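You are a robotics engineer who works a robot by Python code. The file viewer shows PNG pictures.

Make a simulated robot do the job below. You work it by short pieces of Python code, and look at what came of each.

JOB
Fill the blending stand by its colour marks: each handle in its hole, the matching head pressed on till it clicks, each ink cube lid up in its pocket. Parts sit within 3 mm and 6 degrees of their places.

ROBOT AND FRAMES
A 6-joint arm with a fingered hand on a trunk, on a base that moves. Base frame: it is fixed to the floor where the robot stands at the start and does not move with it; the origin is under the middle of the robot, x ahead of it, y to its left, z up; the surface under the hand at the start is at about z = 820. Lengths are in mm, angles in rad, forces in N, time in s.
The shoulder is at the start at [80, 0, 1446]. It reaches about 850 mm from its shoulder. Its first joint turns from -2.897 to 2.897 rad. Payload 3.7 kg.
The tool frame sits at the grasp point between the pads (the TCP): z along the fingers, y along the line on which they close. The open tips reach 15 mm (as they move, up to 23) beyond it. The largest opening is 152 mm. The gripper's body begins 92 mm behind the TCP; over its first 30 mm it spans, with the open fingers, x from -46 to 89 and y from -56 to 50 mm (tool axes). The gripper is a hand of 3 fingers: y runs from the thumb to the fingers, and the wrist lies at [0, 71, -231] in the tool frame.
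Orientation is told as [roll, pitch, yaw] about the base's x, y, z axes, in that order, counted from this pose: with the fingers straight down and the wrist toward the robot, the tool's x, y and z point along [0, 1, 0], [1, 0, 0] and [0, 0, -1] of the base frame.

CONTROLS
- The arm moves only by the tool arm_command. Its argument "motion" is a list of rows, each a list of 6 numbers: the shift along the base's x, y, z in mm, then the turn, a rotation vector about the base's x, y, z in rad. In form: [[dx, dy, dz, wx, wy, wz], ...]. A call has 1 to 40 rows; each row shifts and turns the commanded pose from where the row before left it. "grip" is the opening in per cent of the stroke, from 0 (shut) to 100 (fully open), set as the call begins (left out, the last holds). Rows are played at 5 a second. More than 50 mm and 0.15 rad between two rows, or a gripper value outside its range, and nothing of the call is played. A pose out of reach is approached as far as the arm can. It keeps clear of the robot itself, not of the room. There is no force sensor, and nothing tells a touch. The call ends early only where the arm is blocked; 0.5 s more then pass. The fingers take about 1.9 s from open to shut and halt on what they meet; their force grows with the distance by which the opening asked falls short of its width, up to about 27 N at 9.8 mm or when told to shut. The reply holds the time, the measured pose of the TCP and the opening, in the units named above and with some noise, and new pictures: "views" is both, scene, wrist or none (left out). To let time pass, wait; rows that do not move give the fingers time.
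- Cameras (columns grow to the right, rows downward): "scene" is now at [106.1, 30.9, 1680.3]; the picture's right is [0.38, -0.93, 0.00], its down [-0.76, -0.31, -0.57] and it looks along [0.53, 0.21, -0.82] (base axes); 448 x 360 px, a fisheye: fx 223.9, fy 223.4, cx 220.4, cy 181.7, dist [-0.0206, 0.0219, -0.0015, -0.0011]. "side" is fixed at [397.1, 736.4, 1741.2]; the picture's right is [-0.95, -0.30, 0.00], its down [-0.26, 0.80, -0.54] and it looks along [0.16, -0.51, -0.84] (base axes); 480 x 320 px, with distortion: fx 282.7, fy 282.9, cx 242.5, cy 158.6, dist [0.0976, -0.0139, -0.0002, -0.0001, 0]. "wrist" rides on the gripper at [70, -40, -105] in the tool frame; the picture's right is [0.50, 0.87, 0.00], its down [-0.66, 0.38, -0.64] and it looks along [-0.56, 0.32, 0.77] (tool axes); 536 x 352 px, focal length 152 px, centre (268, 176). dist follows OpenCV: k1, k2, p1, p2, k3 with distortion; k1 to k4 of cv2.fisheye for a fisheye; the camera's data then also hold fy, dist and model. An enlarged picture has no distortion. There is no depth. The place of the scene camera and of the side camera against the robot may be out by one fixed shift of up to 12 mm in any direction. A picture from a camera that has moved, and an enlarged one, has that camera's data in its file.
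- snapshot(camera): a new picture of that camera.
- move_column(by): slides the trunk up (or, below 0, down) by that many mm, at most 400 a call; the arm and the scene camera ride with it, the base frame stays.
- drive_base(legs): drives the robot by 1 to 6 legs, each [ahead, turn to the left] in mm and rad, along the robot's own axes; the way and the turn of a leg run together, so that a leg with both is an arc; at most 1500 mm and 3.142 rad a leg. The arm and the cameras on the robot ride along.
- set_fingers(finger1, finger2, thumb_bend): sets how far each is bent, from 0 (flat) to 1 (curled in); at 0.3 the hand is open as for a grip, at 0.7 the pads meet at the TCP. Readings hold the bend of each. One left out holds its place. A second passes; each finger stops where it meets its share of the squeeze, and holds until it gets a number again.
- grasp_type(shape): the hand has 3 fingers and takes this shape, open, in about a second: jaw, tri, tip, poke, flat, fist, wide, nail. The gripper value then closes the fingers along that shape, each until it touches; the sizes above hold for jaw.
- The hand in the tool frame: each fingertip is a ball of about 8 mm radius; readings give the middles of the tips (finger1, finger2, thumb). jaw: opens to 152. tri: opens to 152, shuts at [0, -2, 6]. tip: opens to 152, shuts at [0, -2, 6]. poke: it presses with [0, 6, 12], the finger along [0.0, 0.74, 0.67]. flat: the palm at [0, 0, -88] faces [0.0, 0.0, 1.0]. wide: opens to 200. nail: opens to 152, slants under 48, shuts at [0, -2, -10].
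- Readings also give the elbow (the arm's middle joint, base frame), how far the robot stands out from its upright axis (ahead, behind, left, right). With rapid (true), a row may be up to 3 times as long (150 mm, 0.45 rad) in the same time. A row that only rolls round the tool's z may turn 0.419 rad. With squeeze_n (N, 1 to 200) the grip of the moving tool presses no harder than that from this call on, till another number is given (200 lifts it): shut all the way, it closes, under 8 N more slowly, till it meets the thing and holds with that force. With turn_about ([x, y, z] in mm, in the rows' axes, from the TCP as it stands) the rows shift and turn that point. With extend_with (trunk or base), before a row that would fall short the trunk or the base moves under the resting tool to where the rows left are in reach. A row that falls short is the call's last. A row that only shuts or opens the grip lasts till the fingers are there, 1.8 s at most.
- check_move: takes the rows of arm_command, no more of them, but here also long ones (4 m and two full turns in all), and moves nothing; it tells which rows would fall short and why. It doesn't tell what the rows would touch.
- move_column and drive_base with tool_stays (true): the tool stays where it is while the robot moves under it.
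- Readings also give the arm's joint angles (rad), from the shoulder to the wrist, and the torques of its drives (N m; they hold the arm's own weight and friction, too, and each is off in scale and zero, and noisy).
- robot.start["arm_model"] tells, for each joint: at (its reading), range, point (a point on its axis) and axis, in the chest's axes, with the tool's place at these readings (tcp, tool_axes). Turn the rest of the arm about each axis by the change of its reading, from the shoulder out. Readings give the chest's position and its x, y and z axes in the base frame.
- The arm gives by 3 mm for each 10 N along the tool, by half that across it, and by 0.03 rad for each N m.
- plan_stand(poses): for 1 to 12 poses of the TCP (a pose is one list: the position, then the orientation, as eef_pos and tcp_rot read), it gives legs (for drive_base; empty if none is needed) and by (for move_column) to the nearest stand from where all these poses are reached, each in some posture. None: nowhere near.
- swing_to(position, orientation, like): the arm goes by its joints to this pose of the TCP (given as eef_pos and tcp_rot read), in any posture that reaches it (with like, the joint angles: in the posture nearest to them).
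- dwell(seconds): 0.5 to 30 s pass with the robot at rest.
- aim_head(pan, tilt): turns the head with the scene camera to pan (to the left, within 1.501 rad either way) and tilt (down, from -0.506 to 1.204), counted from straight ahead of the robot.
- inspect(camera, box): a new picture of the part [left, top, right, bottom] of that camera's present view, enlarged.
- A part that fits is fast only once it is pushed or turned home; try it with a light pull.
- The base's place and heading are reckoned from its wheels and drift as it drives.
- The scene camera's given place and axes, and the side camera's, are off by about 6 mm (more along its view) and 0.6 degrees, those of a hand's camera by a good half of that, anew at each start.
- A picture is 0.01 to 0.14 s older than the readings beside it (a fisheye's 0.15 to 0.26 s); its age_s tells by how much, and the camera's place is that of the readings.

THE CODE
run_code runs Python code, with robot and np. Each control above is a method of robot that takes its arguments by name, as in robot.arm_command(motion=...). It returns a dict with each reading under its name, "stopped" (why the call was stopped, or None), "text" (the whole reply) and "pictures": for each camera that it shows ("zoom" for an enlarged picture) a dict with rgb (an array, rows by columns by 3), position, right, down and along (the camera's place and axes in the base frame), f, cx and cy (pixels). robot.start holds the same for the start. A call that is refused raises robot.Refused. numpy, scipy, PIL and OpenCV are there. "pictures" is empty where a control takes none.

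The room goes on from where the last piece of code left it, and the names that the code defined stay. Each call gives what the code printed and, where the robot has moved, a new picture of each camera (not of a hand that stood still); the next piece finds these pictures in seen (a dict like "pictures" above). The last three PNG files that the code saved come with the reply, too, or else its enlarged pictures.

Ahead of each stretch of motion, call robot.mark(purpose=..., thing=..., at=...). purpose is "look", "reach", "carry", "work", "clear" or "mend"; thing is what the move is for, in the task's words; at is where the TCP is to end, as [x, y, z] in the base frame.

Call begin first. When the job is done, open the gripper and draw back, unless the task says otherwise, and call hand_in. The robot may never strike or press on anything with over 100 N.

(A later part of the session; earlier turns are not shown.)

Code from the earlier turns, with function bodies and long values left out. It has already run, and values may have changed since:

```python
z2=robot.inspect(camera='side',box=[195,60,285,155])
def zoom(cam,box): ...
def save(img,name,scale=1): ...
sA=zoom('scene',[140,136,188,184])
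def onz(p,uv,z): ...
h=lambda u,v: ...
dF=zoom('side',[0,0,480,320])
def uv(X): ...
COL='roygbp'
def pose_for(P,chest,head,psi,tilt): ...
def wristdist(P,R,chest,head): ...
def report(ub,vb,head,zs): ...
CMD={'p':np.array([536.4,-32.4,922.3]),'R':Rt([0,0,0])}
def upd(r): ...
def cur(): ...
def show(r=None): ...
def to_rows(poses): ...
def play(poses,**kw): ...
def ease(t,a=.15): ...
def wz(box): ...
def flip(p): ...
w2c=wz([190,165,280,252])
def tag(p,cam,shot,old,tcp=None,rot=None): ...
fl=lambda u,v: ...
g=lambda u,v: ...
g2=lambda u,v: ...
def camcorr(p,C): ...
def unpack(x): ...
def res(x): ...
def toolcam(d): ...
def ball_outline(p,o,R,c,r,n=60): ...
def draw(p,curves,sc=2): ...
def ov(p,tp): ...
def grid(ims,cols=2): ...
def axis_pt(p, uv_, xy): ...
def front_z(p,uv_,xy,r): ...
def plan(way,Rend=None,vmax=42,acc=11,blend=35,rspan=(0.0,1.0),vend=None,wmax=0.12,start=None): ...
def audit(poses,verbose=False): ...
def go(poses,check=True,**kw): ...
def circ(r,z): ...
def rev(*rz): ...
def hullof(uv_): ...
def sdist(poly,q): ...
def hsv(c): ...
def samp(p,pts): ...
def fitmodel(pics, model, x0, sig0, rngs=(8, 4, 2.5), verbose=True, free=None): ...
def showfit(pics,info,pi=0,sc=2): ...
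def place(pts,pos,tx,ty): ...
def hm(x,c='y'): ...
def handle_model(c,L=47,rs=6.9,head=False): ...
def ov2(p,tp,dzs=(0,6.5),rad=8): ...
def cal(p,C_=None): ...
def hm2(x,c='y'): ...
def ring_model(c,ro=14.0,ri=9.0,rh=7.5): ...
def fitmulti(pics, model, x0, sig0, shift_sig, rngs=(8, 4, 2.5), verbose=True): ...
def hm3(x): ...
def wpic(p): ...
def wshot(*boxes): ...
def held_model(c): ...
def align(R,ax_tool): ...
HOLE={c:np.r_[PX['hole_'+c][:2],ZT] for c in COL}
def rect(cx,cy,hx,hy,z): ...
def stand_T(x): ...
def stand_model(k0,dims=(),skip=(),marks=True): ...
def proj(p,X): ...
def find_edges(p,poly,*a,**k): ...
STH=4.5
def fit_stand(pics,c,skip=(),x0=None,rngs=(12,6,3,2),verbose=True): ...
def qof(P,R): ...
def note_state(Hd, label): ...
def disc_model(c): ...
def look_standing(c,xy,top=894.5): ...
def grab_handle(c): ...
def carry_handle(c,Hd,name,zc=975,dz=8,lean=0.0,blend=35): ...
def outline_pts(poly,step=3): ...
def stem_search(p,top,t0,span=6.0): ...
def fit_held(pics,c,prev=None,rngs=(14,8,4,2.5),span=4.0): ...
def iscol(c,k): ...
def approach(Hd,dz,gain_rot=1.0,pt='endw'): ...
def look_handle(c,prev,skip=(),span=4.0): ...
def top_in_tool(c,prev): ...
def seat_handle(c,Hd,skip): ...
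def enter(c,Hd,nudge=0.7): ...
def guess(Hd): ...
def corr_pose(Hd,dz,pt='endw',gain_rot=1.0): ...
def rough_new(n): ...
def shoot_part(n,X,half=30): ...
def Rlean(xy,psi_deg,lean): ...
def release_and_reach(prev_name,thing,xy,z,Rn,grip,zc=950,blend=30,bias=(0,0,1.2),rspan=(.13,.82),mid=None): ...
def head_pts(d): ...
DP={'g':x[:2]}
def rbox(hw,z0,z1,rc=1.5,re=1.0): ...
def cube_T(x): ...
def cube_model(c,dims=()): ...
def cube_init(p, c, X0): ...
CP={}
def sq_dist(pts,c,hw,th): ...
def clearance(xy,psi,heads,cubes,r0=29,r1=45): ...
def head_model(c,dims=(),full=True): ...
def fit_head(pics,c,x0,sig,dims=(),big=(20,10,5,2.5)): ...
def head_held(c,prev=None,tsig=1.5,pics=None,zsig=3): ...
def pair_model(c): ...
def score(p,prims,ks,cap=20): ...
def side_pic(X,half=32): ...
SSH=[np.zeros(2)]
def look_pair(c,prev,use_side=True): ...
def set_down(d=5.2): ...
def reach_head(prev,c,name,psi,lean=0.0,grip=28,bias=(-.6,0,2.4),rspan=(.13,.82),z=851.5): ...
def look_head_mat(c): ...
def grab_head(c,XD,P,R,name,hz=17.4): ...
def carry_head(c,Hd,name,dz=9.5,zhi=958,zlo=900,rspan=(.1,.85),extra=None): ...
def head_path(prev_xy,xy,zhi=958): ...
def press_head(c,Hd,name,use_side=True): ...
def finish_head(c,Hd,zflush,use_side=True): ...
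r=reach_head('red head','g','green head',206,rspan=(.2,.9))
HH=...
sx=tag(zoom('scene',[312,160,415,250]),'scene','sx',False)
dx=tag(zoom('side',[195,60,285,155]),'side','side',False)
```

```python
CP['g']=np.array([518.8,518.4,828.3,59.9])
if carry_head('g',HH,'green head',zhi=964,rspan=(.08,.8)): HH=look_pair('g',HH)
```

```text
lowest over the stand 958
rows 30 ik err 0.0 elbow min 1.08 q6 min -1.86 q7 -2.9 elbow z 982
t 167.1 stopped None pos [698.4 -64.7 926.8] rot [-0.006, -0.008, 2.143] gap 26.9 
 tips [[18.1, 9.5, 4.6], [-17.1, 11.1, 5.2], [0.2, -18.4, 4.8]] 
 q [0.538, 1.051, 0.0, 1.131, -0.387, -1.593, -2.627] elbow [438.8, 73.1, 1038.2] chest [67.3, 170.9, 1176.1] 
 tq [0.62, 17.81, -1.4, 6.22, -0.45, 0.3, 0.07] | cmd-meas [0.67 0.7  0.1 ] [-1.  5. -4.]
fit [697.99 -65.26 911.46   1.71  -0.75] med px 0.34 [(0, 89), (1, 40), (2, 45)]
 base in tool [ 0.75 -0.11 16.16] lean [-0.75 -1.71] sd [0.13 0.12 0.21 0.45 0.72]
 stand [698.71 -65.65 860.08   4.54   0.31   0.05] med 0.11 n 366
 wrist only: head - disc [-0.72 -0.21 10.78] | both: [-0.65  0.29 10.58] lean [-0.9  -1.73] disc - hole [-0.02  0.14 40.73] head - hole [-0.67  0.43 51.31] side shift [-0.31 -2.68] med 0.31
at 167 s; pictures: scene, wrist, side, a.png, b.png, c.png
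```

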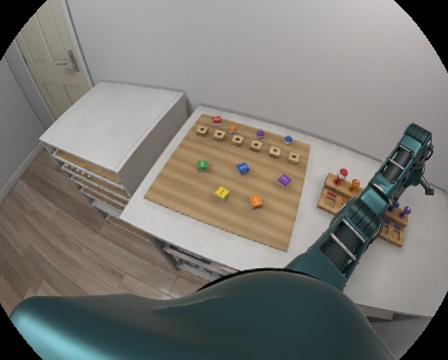

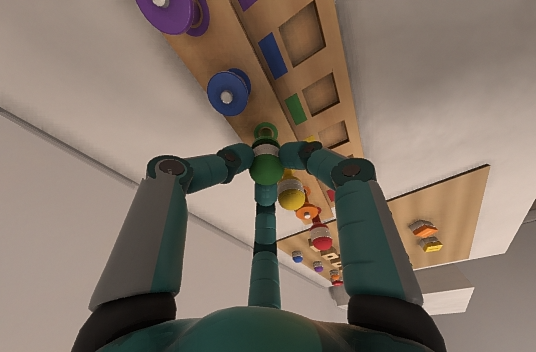

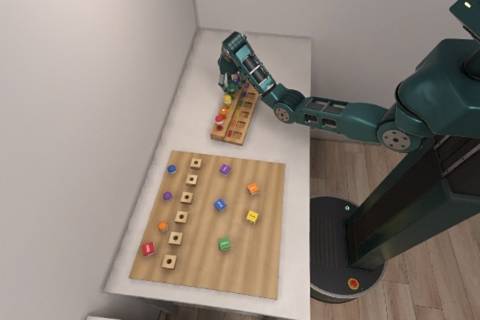

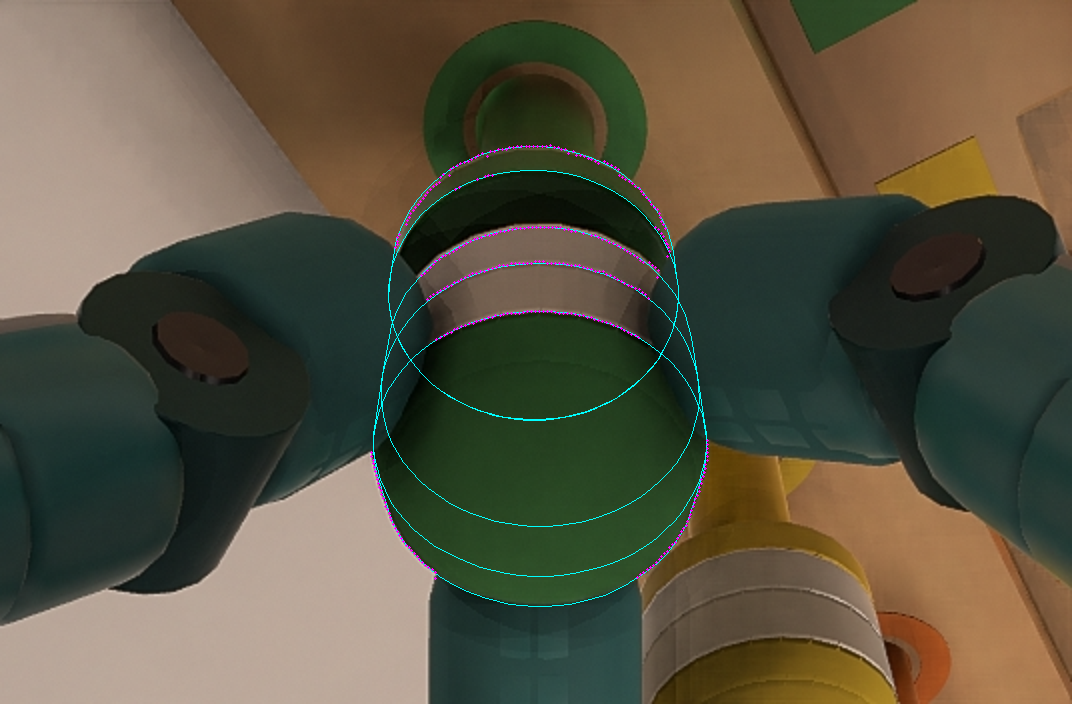

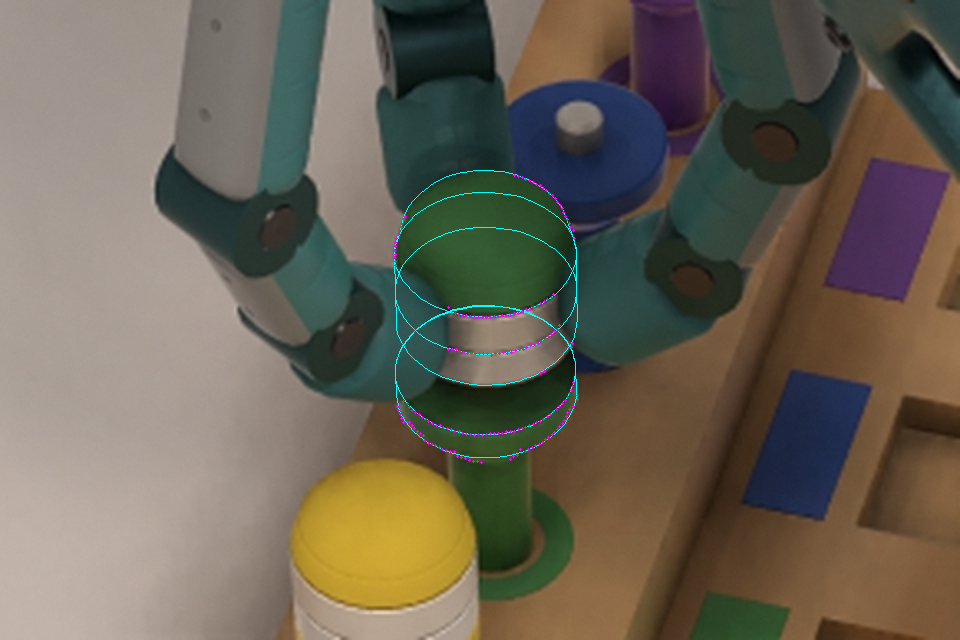

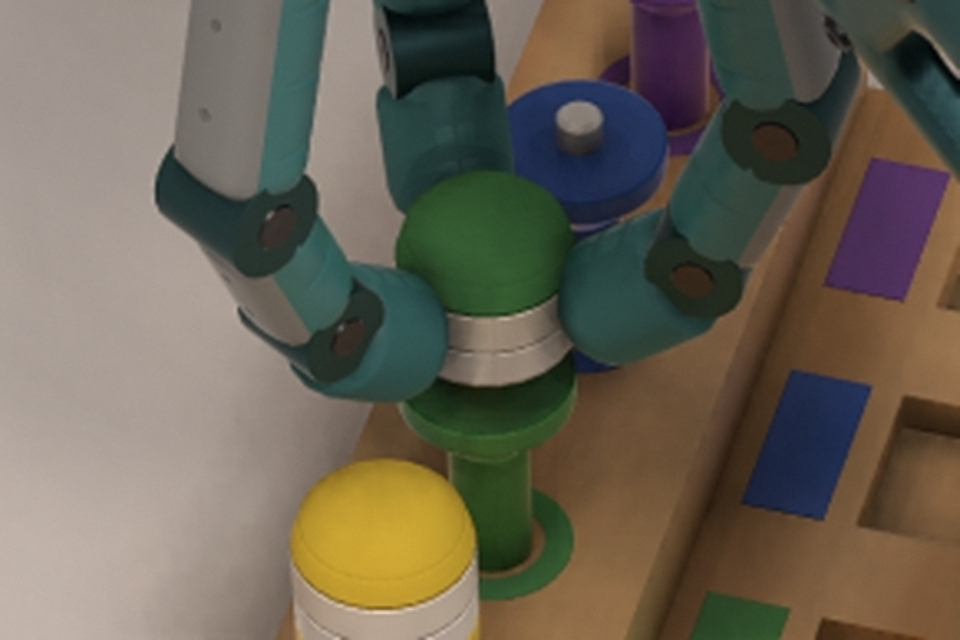

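```python
SSH[0]=np.array([0,-1.9])
HH,ok=press_head('g',HH,'green head')
```

```text
t 168.2 stopped None pos [699.3 -63.7 921.1] rot [-0.006, -0.006, 2.141] gap 27.2 
 tips [[18.1, 9.5, 4.6], [-17.1, 11.1, 5.2], [0.2, -18.4, 4.8]] 
 q [0.536, 1.04, 0.0, 1.126, -0.387, -1.58, -2.62] elbow [438.0, 76.8, 1033.7] chest [67.0, 171.0, 1176.1] 
 tq [0.51, 16.46, -1.42, 5.34, -0.38, 0.22, 0.04] | cmd-meas [ 0.29 -0.53 -1.78] [ 1.  6. -2.]
fit [698.44 -64.4  905.61   1.76  -1.1 ] med px 0.32 [(0, 89), (1, 40), (2, 46)]
 base in tool [ 0.71 -0.14 15.99] lean [-1.1  -1.76] sd [0.12 0.12 0.19 0.46 0.71]
 stand [698.59 -65.36 860.05   4.4    0.35   0.11] med 0.12 n 372
 wrist only: head - disc [-0.13 -0.09  4.83] | both: [0.02 0.31 4.9 ] lean [-1.2  -1.73] disc - hole [-0.14  0.66 40.64] head - hole [-0.13  0.97 45.53] side shift [-0.33 -2.41] med 0.32
t 169.5 stopped None pos [699.5 -66.  914.1] rot [-0.009, -0.002, 2.14] gap 27.6 
 tips [[18.1, 9.5, 4.6], [-17.1, 11.1, 5.2], [0.2, -18.4, 4.8]] 
 q [0.536, 1.03, 0.0, 1.119, -0.389, -1.559, -2.611] elbow [436.6, 78.7, 1030.2] chest [67.5, 171.6, 1176.0] 
 tq [0.17, 12.65, -1.47, 2.01, -0.01, -0.17, 0.17] | cmd-meas [ 0.16  1.44 -5.78] [ 3. 10. -1.]
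t 170.6 stopped None pos [698.8 -63.3 921.6] rot [-0.005, -0.007, 2.142] gap 27.5 
 tips [[18.1, 9.5, 4.6], [-17.1, 11.1, 5.2], [0.2, -18.4, 4.8]] 
 q [0.536, 1.04, 0.0, 1.131, -0.387, -1.583, -2.621] elbow [441.7, 76.3, 1034.6] chest [67.7, 170.7, 1176.1] 
 tq [0.44, 18.21, -1.43, 6.07, -0.38, 0.16, 0.04] | cmd-meas [ 0.86 -1.26  0.22] [ 1.  4. -3.]
fit [698.23 -64.63 906.58  -0.8    0.44] med px 0.22 [(0, 88), (1, 40), (2, 47)]
 base in tool [ 1.41 -0.58 15.6 ] lean [0.44 0.8 ] sd [0.09 0.1  0.16 0.42 0.58]
 stand [698.9  -64.96 859.98   4.47   0.4    0.1 ] med 0.12 n 375
 wrist only: head - disc [0.23 1.23 0.77] | both: [0.53 1.12 0.93] lean [0.72 0.72] disc - hole [-1.24 -0.78 45.67] head - hole [-0.71  0.34 46.61] side shift [-0.62 -2.7 ] med 0.28
LIFT 6.2 GAP 0.9
at 171 s; pictures: scene, wrist, side, a.png, b.png, c.png
```

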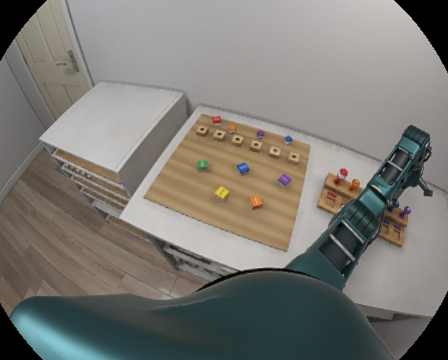

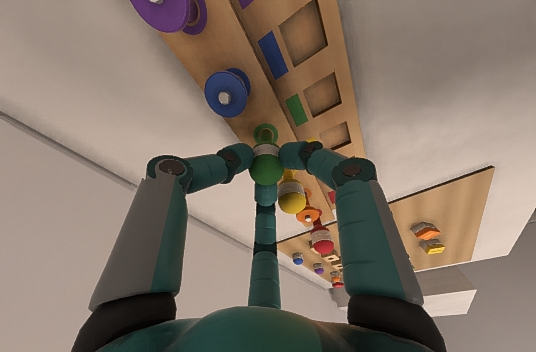

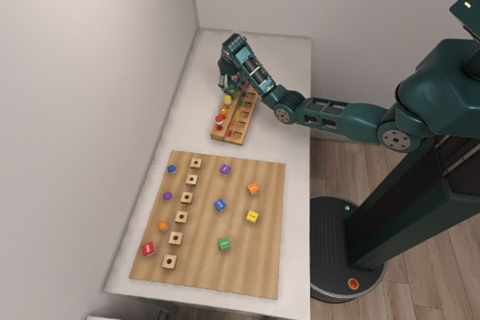

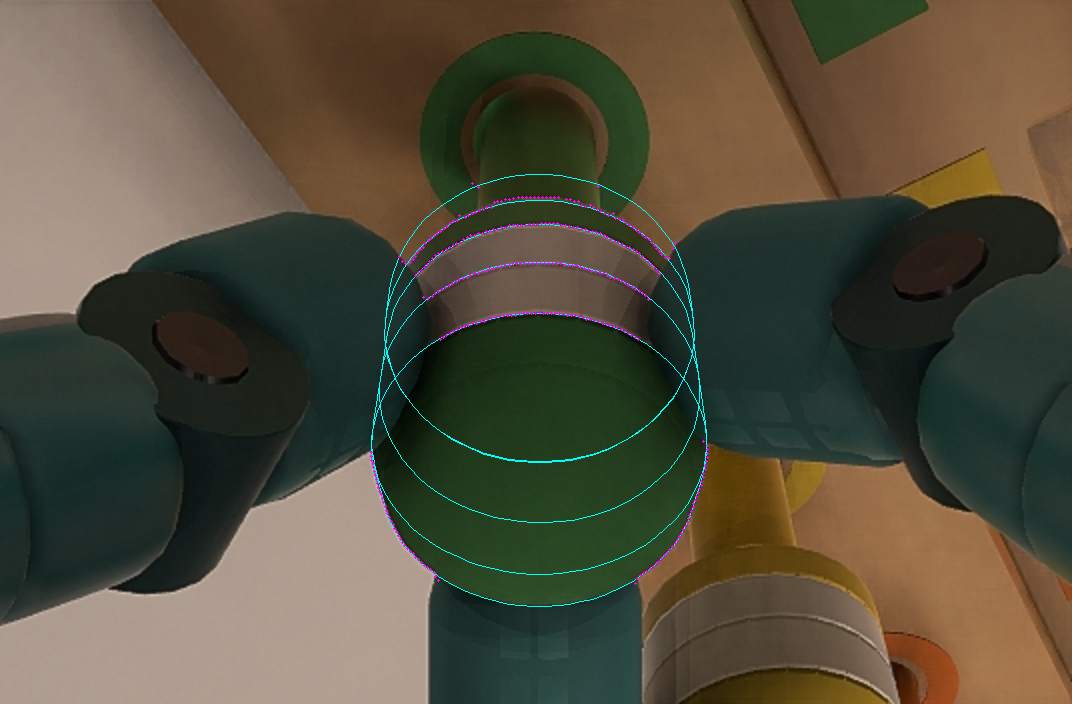

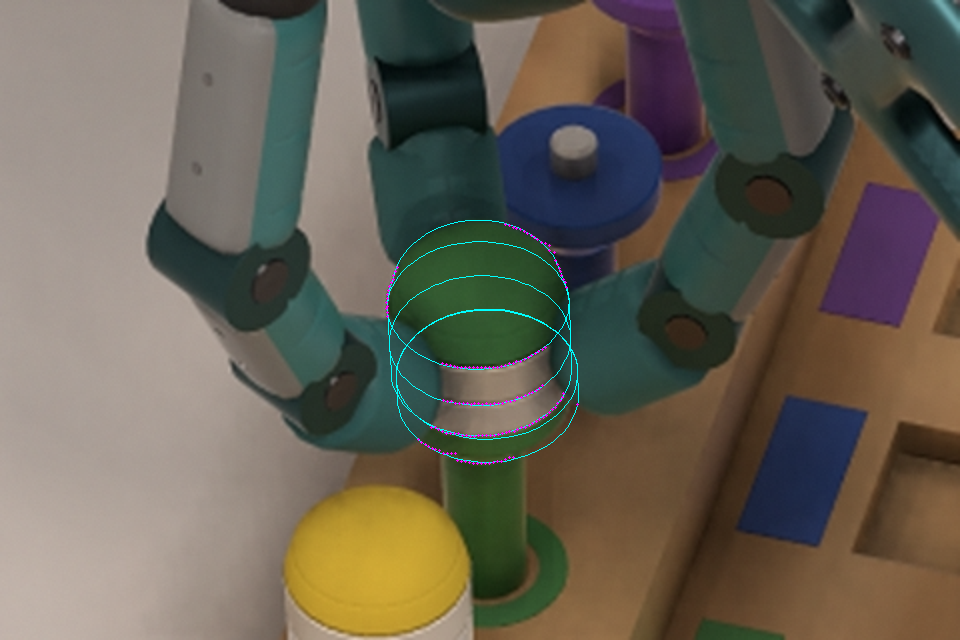

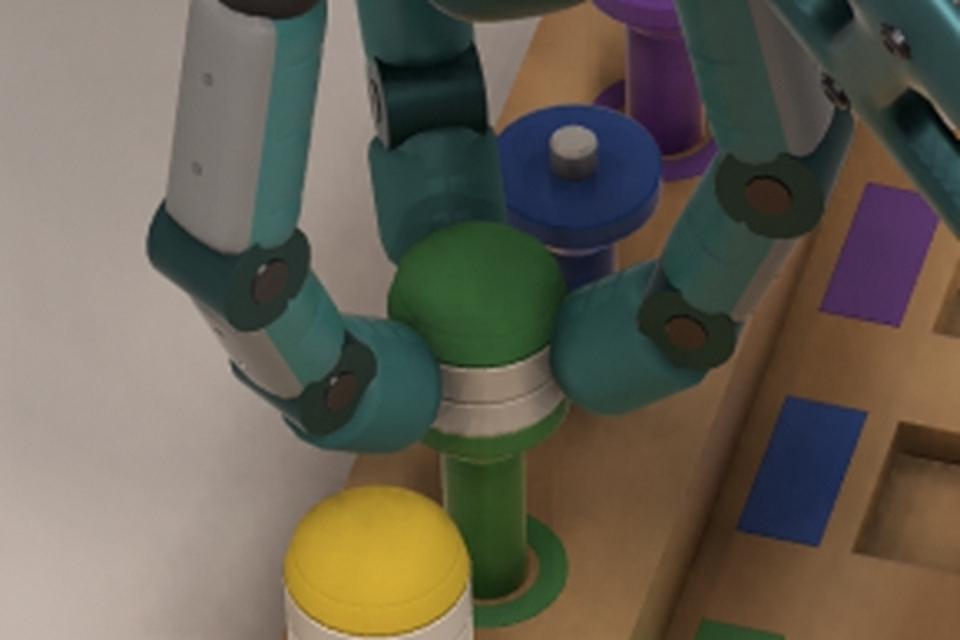

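```python
wall=[uv(onz(wpic(w2c),h(152,540),826))[0],uv(onz(cal(dF),h(212,581),826))[0],uv(onz(cal(sA),h(285,63),826))[0]]; print('wall u',wall,'blue head u',uv(np.r_[DP['b'],0])[0])
if min(wall)-uv(np.r_[DP['b'],0])[0]>76:
    set_down(6.6)
    r=reach_head('green head','b','blue head',173,lean=.03,rspan=(.2,.9),bias=(-.3,0,1.8))
    if r:
        XD,P,R=look_head_mat('b')
        if np.linalg.norm((XD-P)[:2])<4: HH=grab_head('b',XD,P,R,'blue head')
```

```text
wall u [np.float64(925.8450801151554), np.float64(921.4152675377524), np.float64(923.3046147642154)] blue head u 839.6890822966867
 set down at [698.5, -62.4, 915.1]
rows 20 ik err 0.0 elbow min 0.6 q6 min -1.7 q7 -2.83 elbow z 1037
opened to 42.3
t 177.2 stopped None pos [792.5 321.9 852.5] rot [-0.012, 0.03, 3.018] gap 42.3 
 tips [[24.8, 14.9, 5.2], [-25.8, 14.9, 6.9], [0.2, -28.7, 6.2]] 
 q [-0.068, 1.121, 0.0, 0.661, -0.264, -1.101, -2.73] elbow [460.4, 264.9, 1062.0] chest [67.5, 170.9, 1176.2] 
 tq [0.68, 18.67, -1.49, 7.06, -0.38, 0.35, 0.04] | cmd-meas [ 2.2  -0.54  0.8 ] [-2.  2.  1.]
fit [796.24 322.22 828.05  -0.    -0.  ] med px 0.31 [(0, 151), (1, 63), (2, 59)]
 head - tcp [  3.72   0.5  -24.18]
t 179.4 stopped None pos [797.  323.  845.2] rot [-0.012, 0.031, 3.019] gap 26.1 
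 tips [[17.3, 10.7, 5.0], [-17.9, 11.1, 5.3], [-0.1, -17.2, 5.3]] 
 q [-0.07, 1.157, 0.0, 0.56, -0.274, -1.037, -2.709] elbow [463.1, 263.4, 1070.6] chest [67.5, 170.9, 1176.2] 
 tq [0.61, 18.8, -1.51, 6.66, -0.39, 0.41, 0.07] | cmd-meas [ 0.73 -0.99  1.32] [-2.  3.  0.]
fit [795.55 322.82 828.57  -0.59  -1.9 ] med px 0.29 [(0, 88), (1, 36), (2, 32)]
 base in tool [ 0.49  2.28 16.6 ] lean [-1.9   0.59] sd [0.11 0.14 0.16 0.54 0.74]
at 179 s; pictures: scene, wrist, side, a.png, b.png
```

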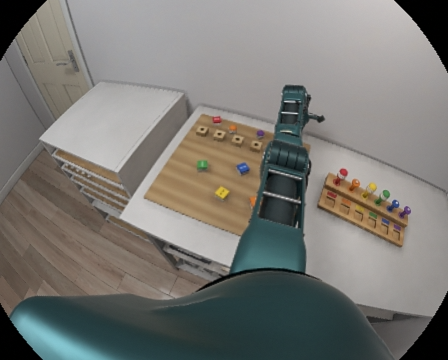

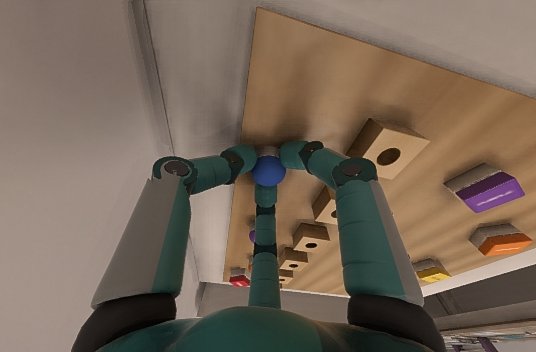

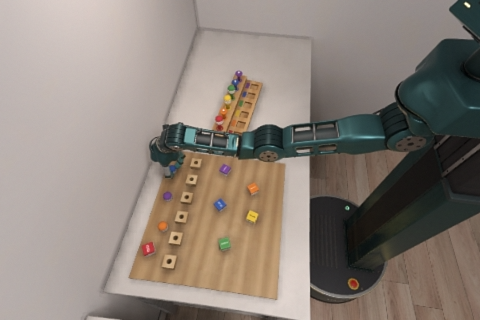

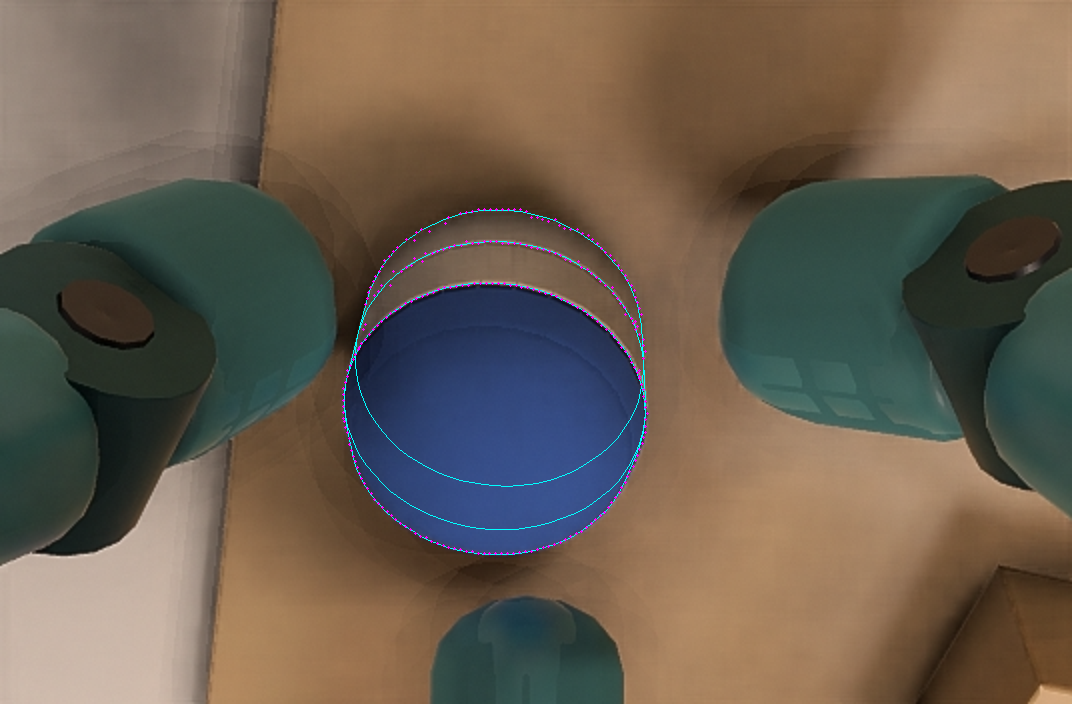

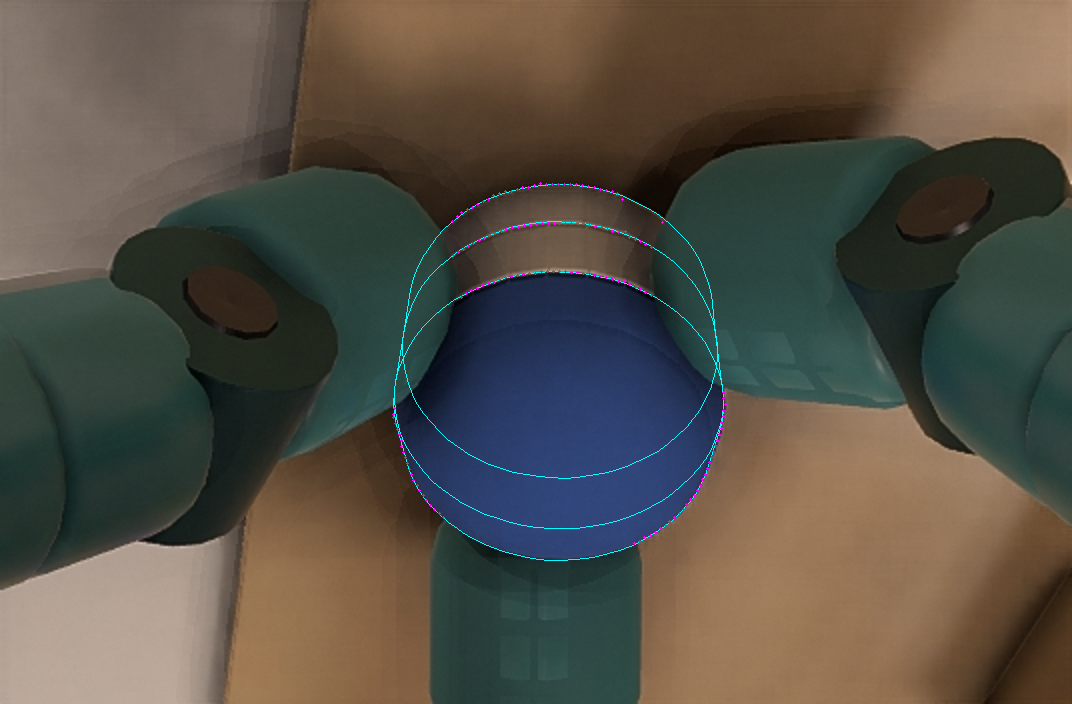

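```python
if carry_head('b',HH,'blue head',zhi=964,zlo=915,rspan=(.08,.8)): HH=look_pair('b',HH)
```

```text
lowest over the stand 957
rows 20 ik err 0.0 elbow min 0.55 q6 min -1.65 q7 -2.8 elbow z 1053
t 183.9 stopped None pos [ 701.7 -122.2  927.3] rot [-0.017, 0.02, 2.14] gap 26.2 
 tips [[17.3, 10.7, 5.0], [-17.9, 11.1, 5.3], [-0.1, -17.2, 5.3]] 
 q [0.627, 1.112, 0.0, 0.979, -0.346, -1.454, -2.656] elbow [438.9, 45.4, 1055.0] chest [67.6, 170.8, 1176.2] 
 tq [0.57, 17.97, -1.33, 6.76, -0.43, 0.36, 0.04] | cmd-meas [ 0.24 -0.07  0.36] [-1.  4. -2.]
fit [ 700.45 -120.05  910.76    0.87   -1.27] med px 0.29 [(0, 86), (1, 36), (2, 36)]
 base in tool [-0.1   2.65 16.78] lean [-1.27 -0.87] sd [0.14 0.13 0.19 0.48 0.82]
 stand [ 702.08 -121.81  860.17    4.48    0.19   -0.01] med 0.11 n 329
 wrist only: head - disc [-1.63  2.36  9.99] | both: [-1.65  2.52  9.81] lean [-1.63 -0.72] disc - hole [ 0.08 -0.77 40.73] head - hole [-1.57  1.76 50.55] side shift [-0.96 -3.09] med 0.28
at 184 s; pictures: scene, wrist, side, a.png, b.png, c.png
```

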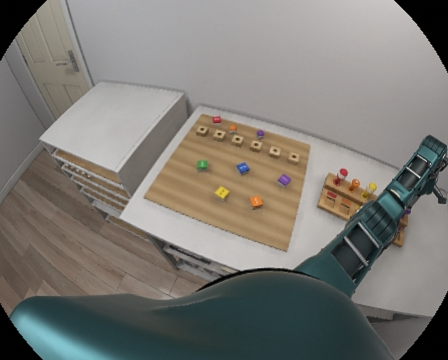

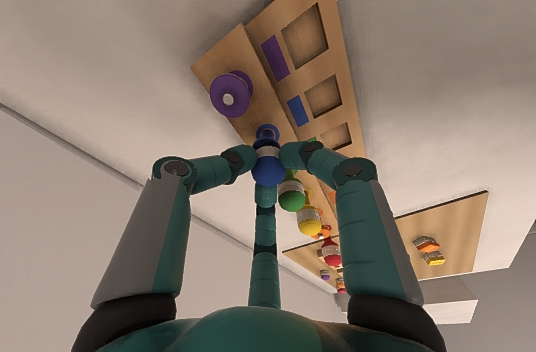

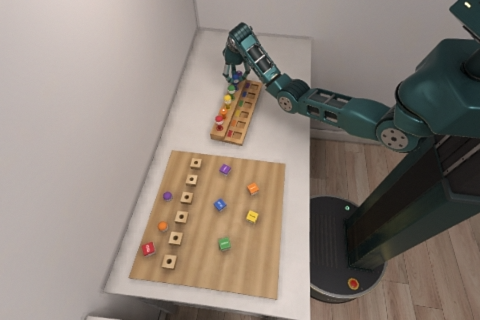

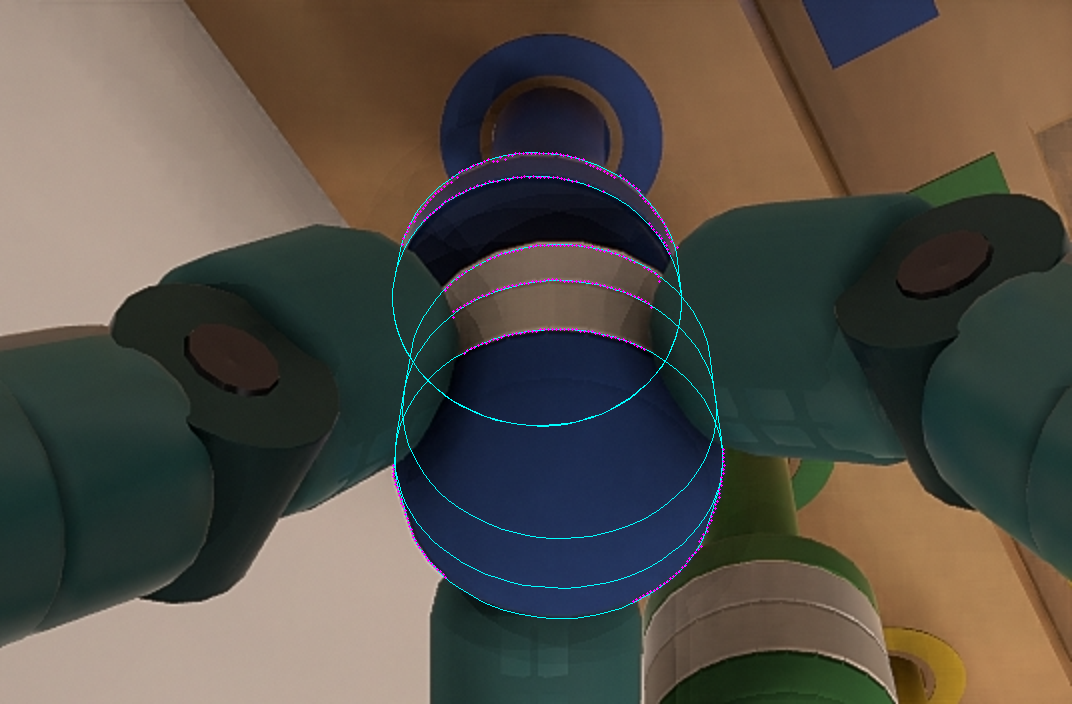

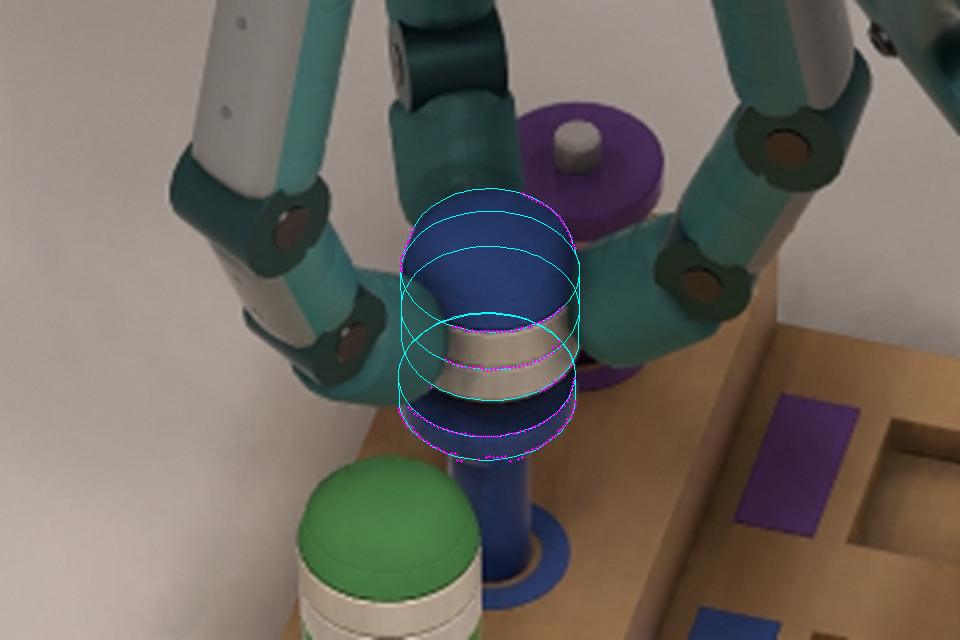

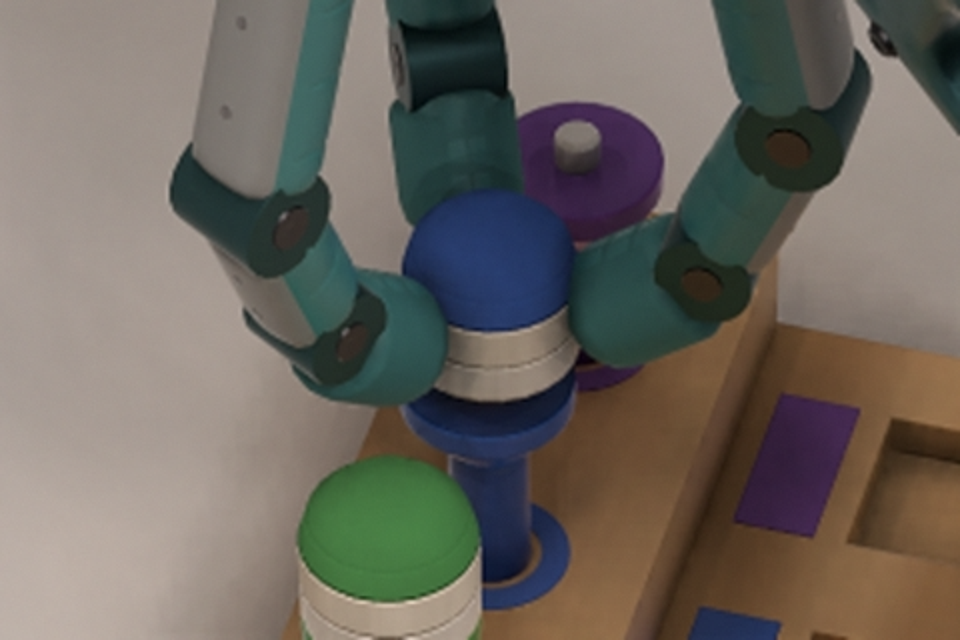

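```python
def press_head(c,Hd,name,use_side=True):
    robot.mark(purpose='work',thing=name,at=[round(CMD['p'][0]),round(CMD['p'][1]),915])
    p0=CMD['p'].copy(); n=np.linalg.norm(Hd['off'][:2]); d=-Hd['off'][:2]*max(.7,1-.3/n); hz=Hd['off'][2]; zflush=p0[2]-hz
    play([(p0+[*d,-(hz-7.6)*.7],CMD['R']),(p0+[*d,-(hz-6.0)],CMD['R']),(p0+[*d,-(hz-3.0)],CMD['R'])]); show()
    Hd=look_pair(c,Hd,use_side)
    if Hd['off'][2]>5.3 or np.linalg.norm(Hd['off'][:2])>1.0: print('NOT ON THE STUD'); Hd['zflush']=zflush; return Hd,False
    return finish_head(c,Hd,zflush,use_side)
SSH[0]=np.array([-.6,-2.7])
HH,ok=press_head('b',HH,'blue head')
```

```text
t 185.0 stopped None pos [ 701.1 -123.1  920.3] rot [-0.017, 0.022, 2.14] gap 26.1 
 tips [[17.3, 10.7, 5.0], [-17.9, 11.1, 5.3], [-0.1, -17.2, 5.3]] 
 q [0.628, 1.112, 0.0, 0.955, -0.346, -1.429, -2.649] elbow [433.7, 43.7, 1057.5] chest [67.2, 171.0, 1176.2] 
 tq [0.89, 17.22, -1.43, 4.79, -0.29, 0.27, 0.07] | cmd-meas [ 2.33 -1.45  0.54] [ 0.  5. -2.]
fit [ 701.3  -120.75  904.28    0.64   -1.85] med px 0.3 [(0, 84), (1, 36), (2, 36)]
 base in tool [-0.22  2.53 16.8 ] lean [-1.85 -0.64] sd [0.12 0.12 0.18 0.49 0.78]
 stand [ 701.06 -120.9   859.15    4.51    0.35    0.05] med 0.12 n 336
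 wrist only: head - disc [-0.14  0.02  4.4 ] | both: [0.07 0.21 4.39] lean [-1.8  -0.73] disc - hole [ 0.17 -0.03 40.71] head - hole [ 0.24  0.19 45.1 ] side shift [-0.44 -1.52] med 0.28
t 186.3 stopped None pos [ 703.1 -123.8  916.1] rot [-0.02, 0.024, 2.14] gap 26.6 
 tips [[17.3, 10.7, 5.0], [-17.9, 11.1, 5.3], [-0.1, -17.2, 5.3]] 
 q [0.628, 1.103, 0.0, 0.949, -0.346, -1.412, -2.642] elbow [437.4, 44.8, 1054.8] chest [67.7, 171.6, 1176.9] 
 tq [0.63, 13.6, -1.41, 2.32, -0.19, -0.05, 0.06] | cmd-meas [ 0.25 -0.73 -6.26] [ 0.  9. -2.]
t 187.4 stopped None pos [ 702.6 -123.3  922.9] rot [-0.015, 0.02, 2.139] gap 26.2 
 tips [[17.3, 10.7, 5.0], [-17.9, 11.1, 5.3], [-0.1, -17.2, 5.3]] 
 q [0.628, 1.115, 0.0, 0.953, -0.344, -1.431, -2.649] elbow [437.5, 47.9, 1057.8] chest [68.2, 171.3, 1175.9] 
 tq [0.33, 18.88, -1.43, 5.93, -0.48, 0.42, 0.13] | cmd-meas [ 0.75 -1.23  0.44] [-0.  3. -1.]
fit [ 701.48 -121.8   906.39   -0.87    0.47] med px 0.23 [(0, 84), (1, 36), (2, 40)]
 base in tool [ 0.38  2.09 16.4 ] lean [0.47 0.87] sd [0.11 0.11 0.16 0.47 0.71]
 stand [ 701.29 -120.65  859.8     4.39    0.33    0.13] med 0.11 n 338
 wrist only: head - disc [-0.41 -0.55 -0.59] | both: [ 0.04 -0.21 -1.1 ] lean [0.94 0.73] disc - hole [ 0.12 -0.87 47.58] head - hole [ 0.16 -1.08 46.48] side shift [-0.5  -2.13] med 0.25
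LIFT 6.1 GAP -1.1
at 187 s; pictures: scene, wrist, side, a.png, b.png, c.png
```

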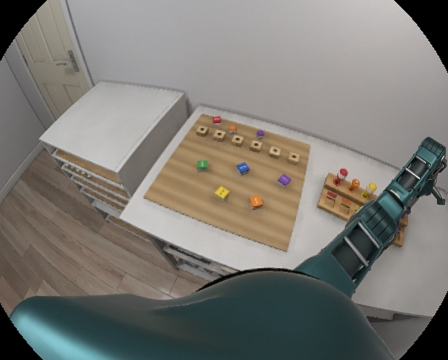

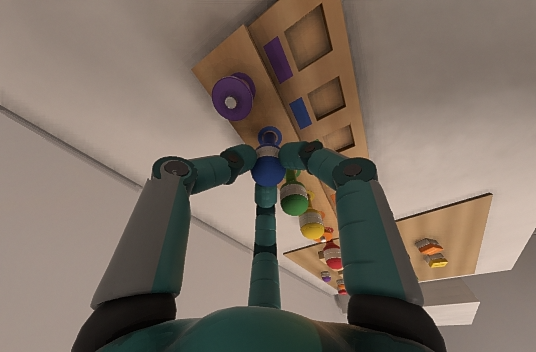

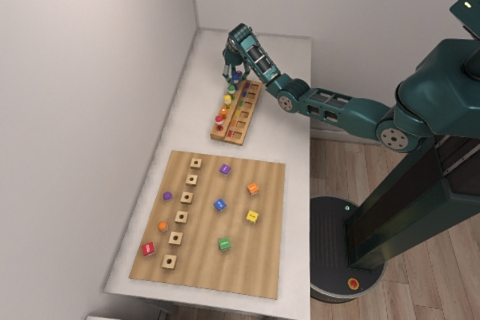

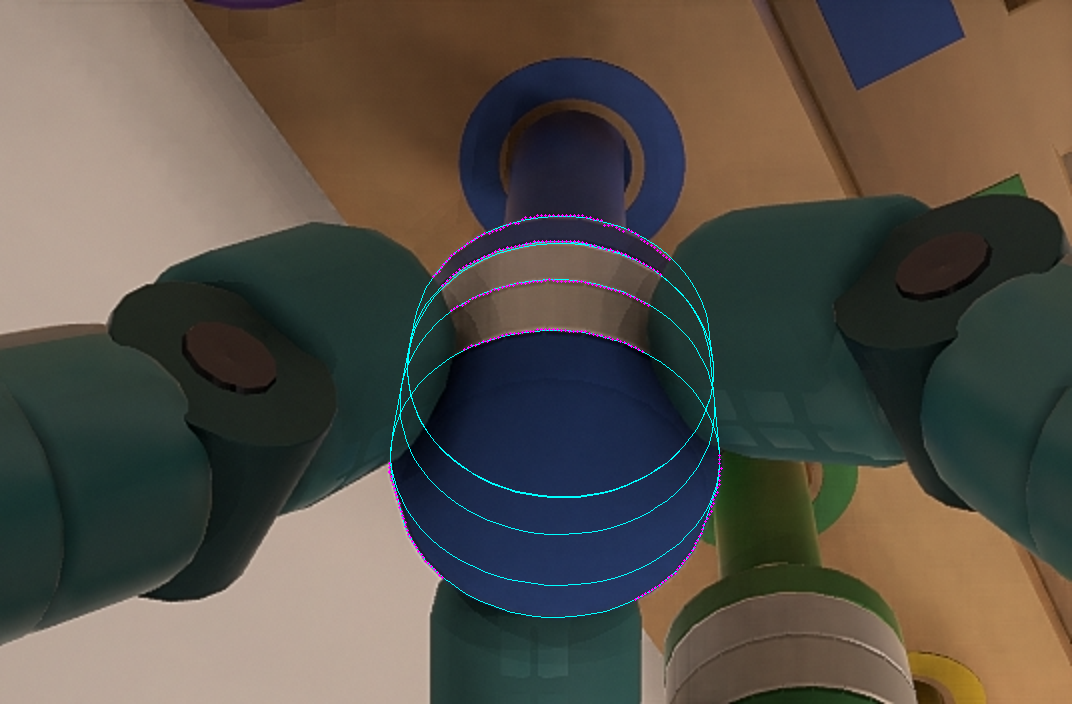

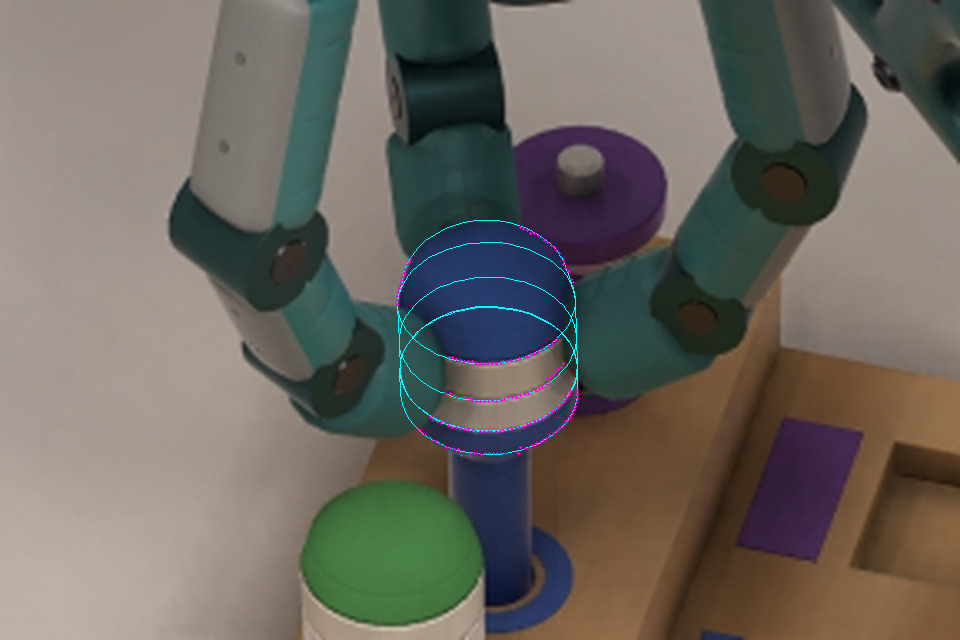

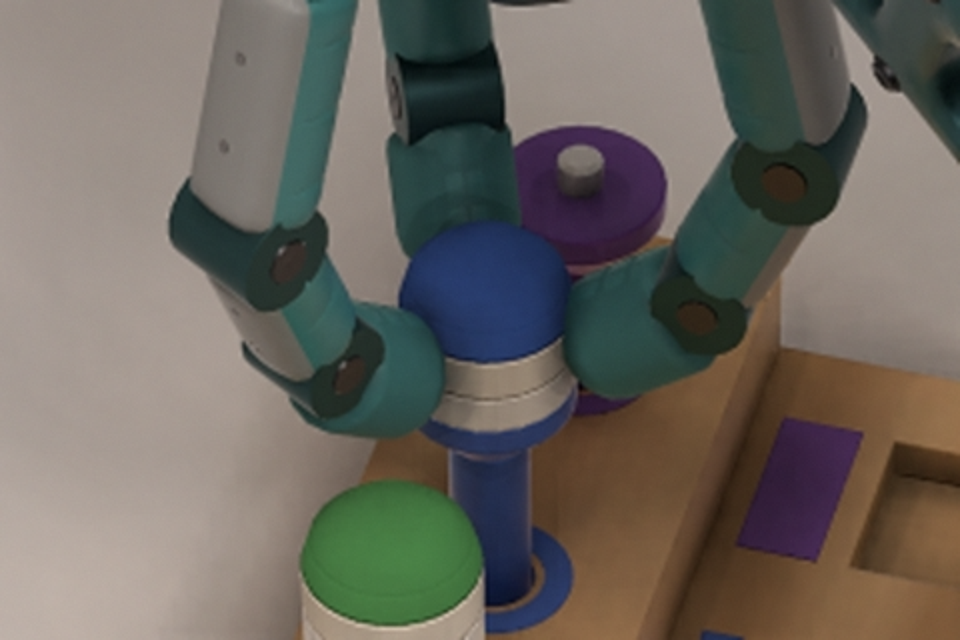

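```python
set_down(6.6)
r=reach_head('blue head','p','purple head',183,lean=.025,rspan=(.2,.9),bias=(1.0,0,1.4))
if r:
    XD,P,R=look_head_mat('p')
    if np.linalg.norm((XD-P)[:2])<4.5: HH=grab_head('p',XD,P,R,'purple head')
```

```text
set down at [701.9, -123.8, 917.0]
rows 23 ik err 0.0 elbow min 0.63 q6 min -1.71 q7 -2.89 elbow z 1022
opened to 42.6
t 194.5 stopped None pos [761.8 422.5 853.4] rot [-0.013, 0.026, -3.094] gap 42.7 
 tips [[26.3, 14.9, 5.7], [-26.1, 14.6, 6.3], [0.3, -29.1, 5.9]] 
 q [-0.227, 1.126, 0.0, 0.658, -0.251, -1.103, -2.747] elbow [443.6, 311.2, 1061.4] chest [68.3, 171.6, 1176.0] 
 tq [0.66, 18.55, -1.4, 7.03, -0.33, 0.4, 0.01] | cmd-meas [ 1.22  0.46 -0.5 ] [-5.  2.  5.]
fit [762.13 424.33 828.4   -0.     0.  ] med px 0.28 [(0, 148), (1, 57), (2, 52)]
 head - tcp [  0.33   1.46 -25.71]
t 196.8 stopped None pos [761.  425.8 844.7] rot [-0.012, 0.025, -3.094] gap 26.3 
 tips [[17.9, 10.1, 5.9], [-16.9, 10.6, 5.0], [0.2, -19.0, 4.7]] 
 q [-0.232, 1.121, 0.0, 0.637, -0.258, -1.077, -2.735] elbow [441.2, 315.0, 1058.7] chest [68.2, 171.6, 1176.0] 
 tq [0.54, 18.72, -1.44, 6.74, -0.38, 0.4, 0.06] | cmd-meas [ 2.31 -1.41 -0.11] [-4.  1.  5.]
fit [761.66 424.79 830.01   0.85  -1.69] med px 0.26 [(0, 93), (1, 41), (2, 41)]
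 base in tool [ 1.3   0.32 15.18] lean [-1.69 -0.85] sd [0.1  0.12 0.15 0.51 0.59]
at 197 s; pictures: scene, wrist, side, a.png, b.png
```

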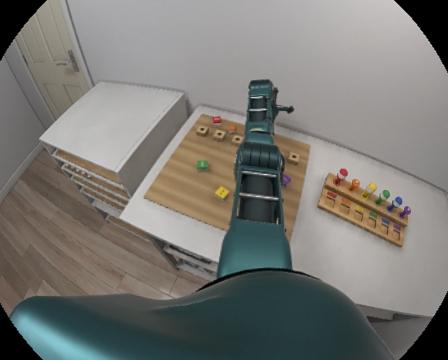

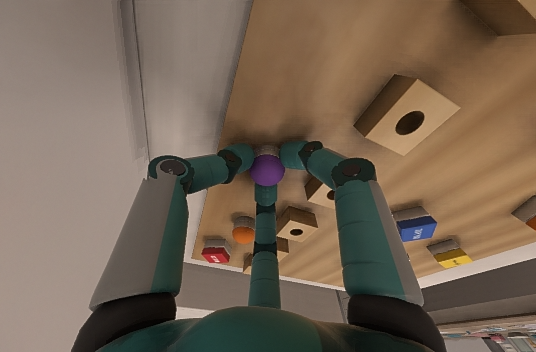

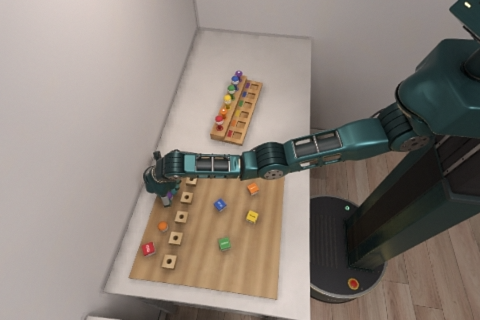

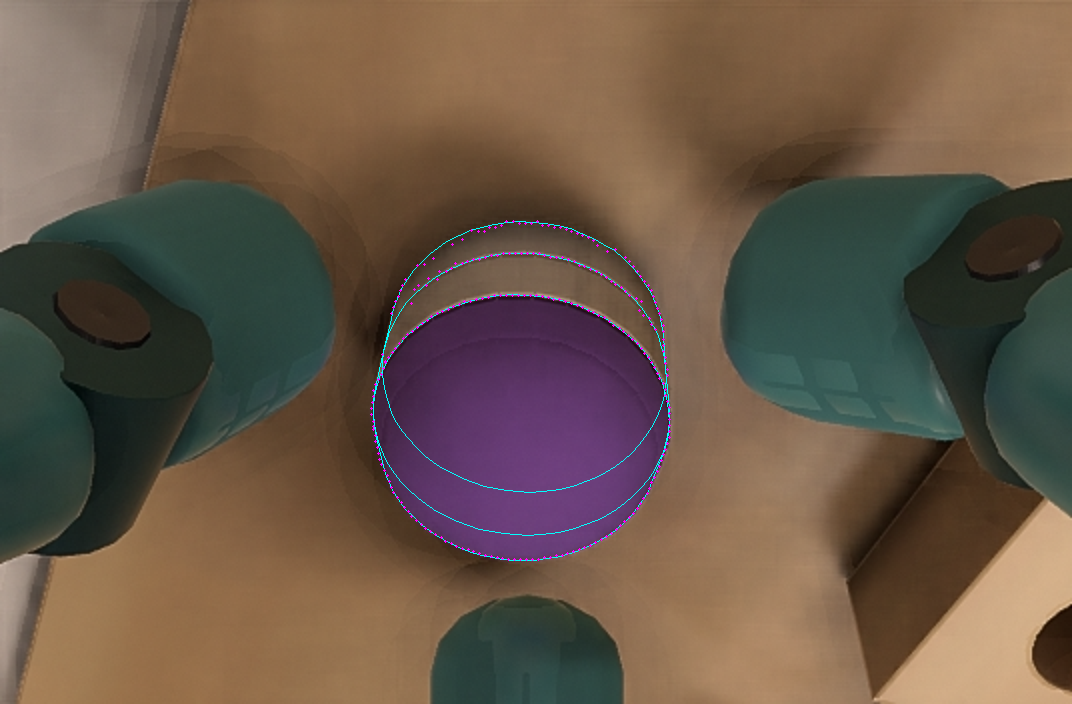

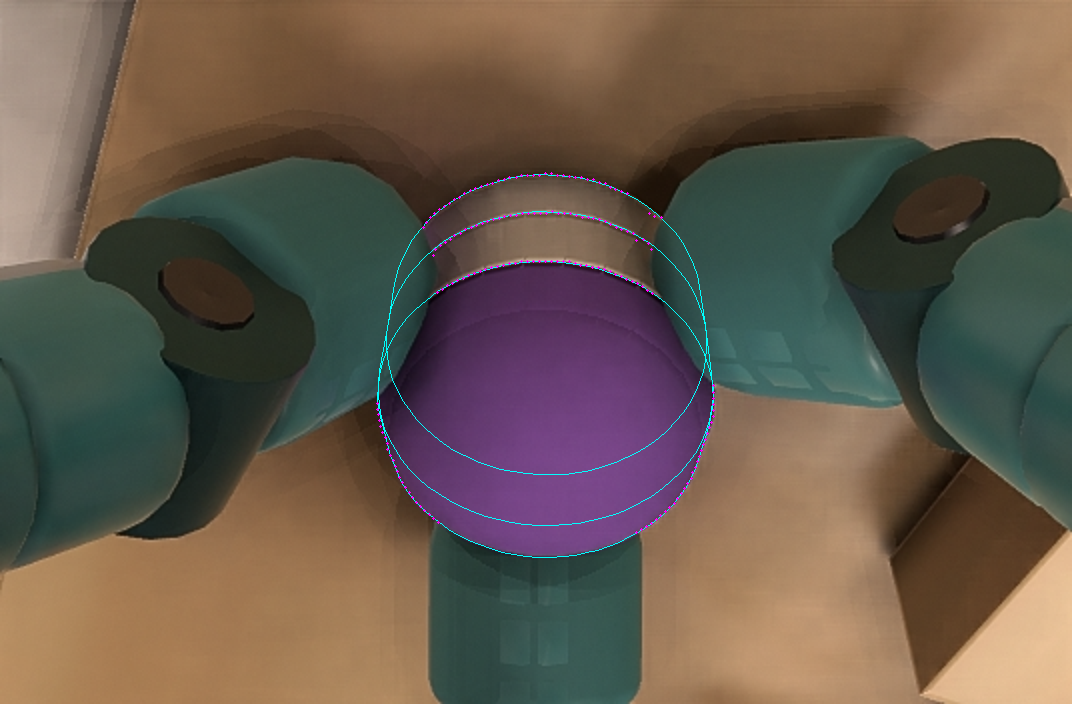

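```python
if carry_head('p',HH,'purple head',zhi=964,zlo=910,rspan=(.08,.8)): HH=look_pair('p',HH)
```

```text
lowest over the stand 959
rows 23 ik err 0.0 elbow min 0.59 q6 min -1.7 q7 -2.87 elbow z 1030
t 201.9 stopped None pos [ 702.9 -176.5  925.8] rot [-0.012, 0.015, 2.141] gap 26.3 
 tips [[17.9, 10.1, 5.9], [-16.9, 10.6, 5.0], [0.2, -19.0, 4.7]] 
 q [0.707, 1.25, 0.0, 0.656, -0.309, -1.26, -2.67] elbow [437.3, 18.9, 1102.3] chest [68.3, 171.3, 1176.0] 
 tq [0.2, 19.68, -1.53, 6.47, -0.53, 0.43, 0.1] | cmd-meas [1.36 0.35 0.39] [-2.  5. -3.]
fit [ 702.2  -176.14  910.68    0.6    -2.33] med px 0.29 [(0, 90), (1, 39), (2, 44)]
 base in tool [ 1.11  0.42 15.31] lean [-2.33 -0.6 ] sd [0.13 0.11 0.17 0.46 0.74]
 stand [ 705.56 -177.34  859.87    4.26    0.26   -0.03] med 0.15 n 223
 wrist only: head - disc [-3.36  1.8  10.22] | both: [-3.15  1.7  10.19] lean [-3.31 -0.12] disc - hole [-0.05 -0.54 40.59] head - hole [-3.21  1.16 50.78] side shift [-2.13 -3.07] med 0.28
at 202 s; pictures: scene, wrist, side, a.png, b.png, c.png
```

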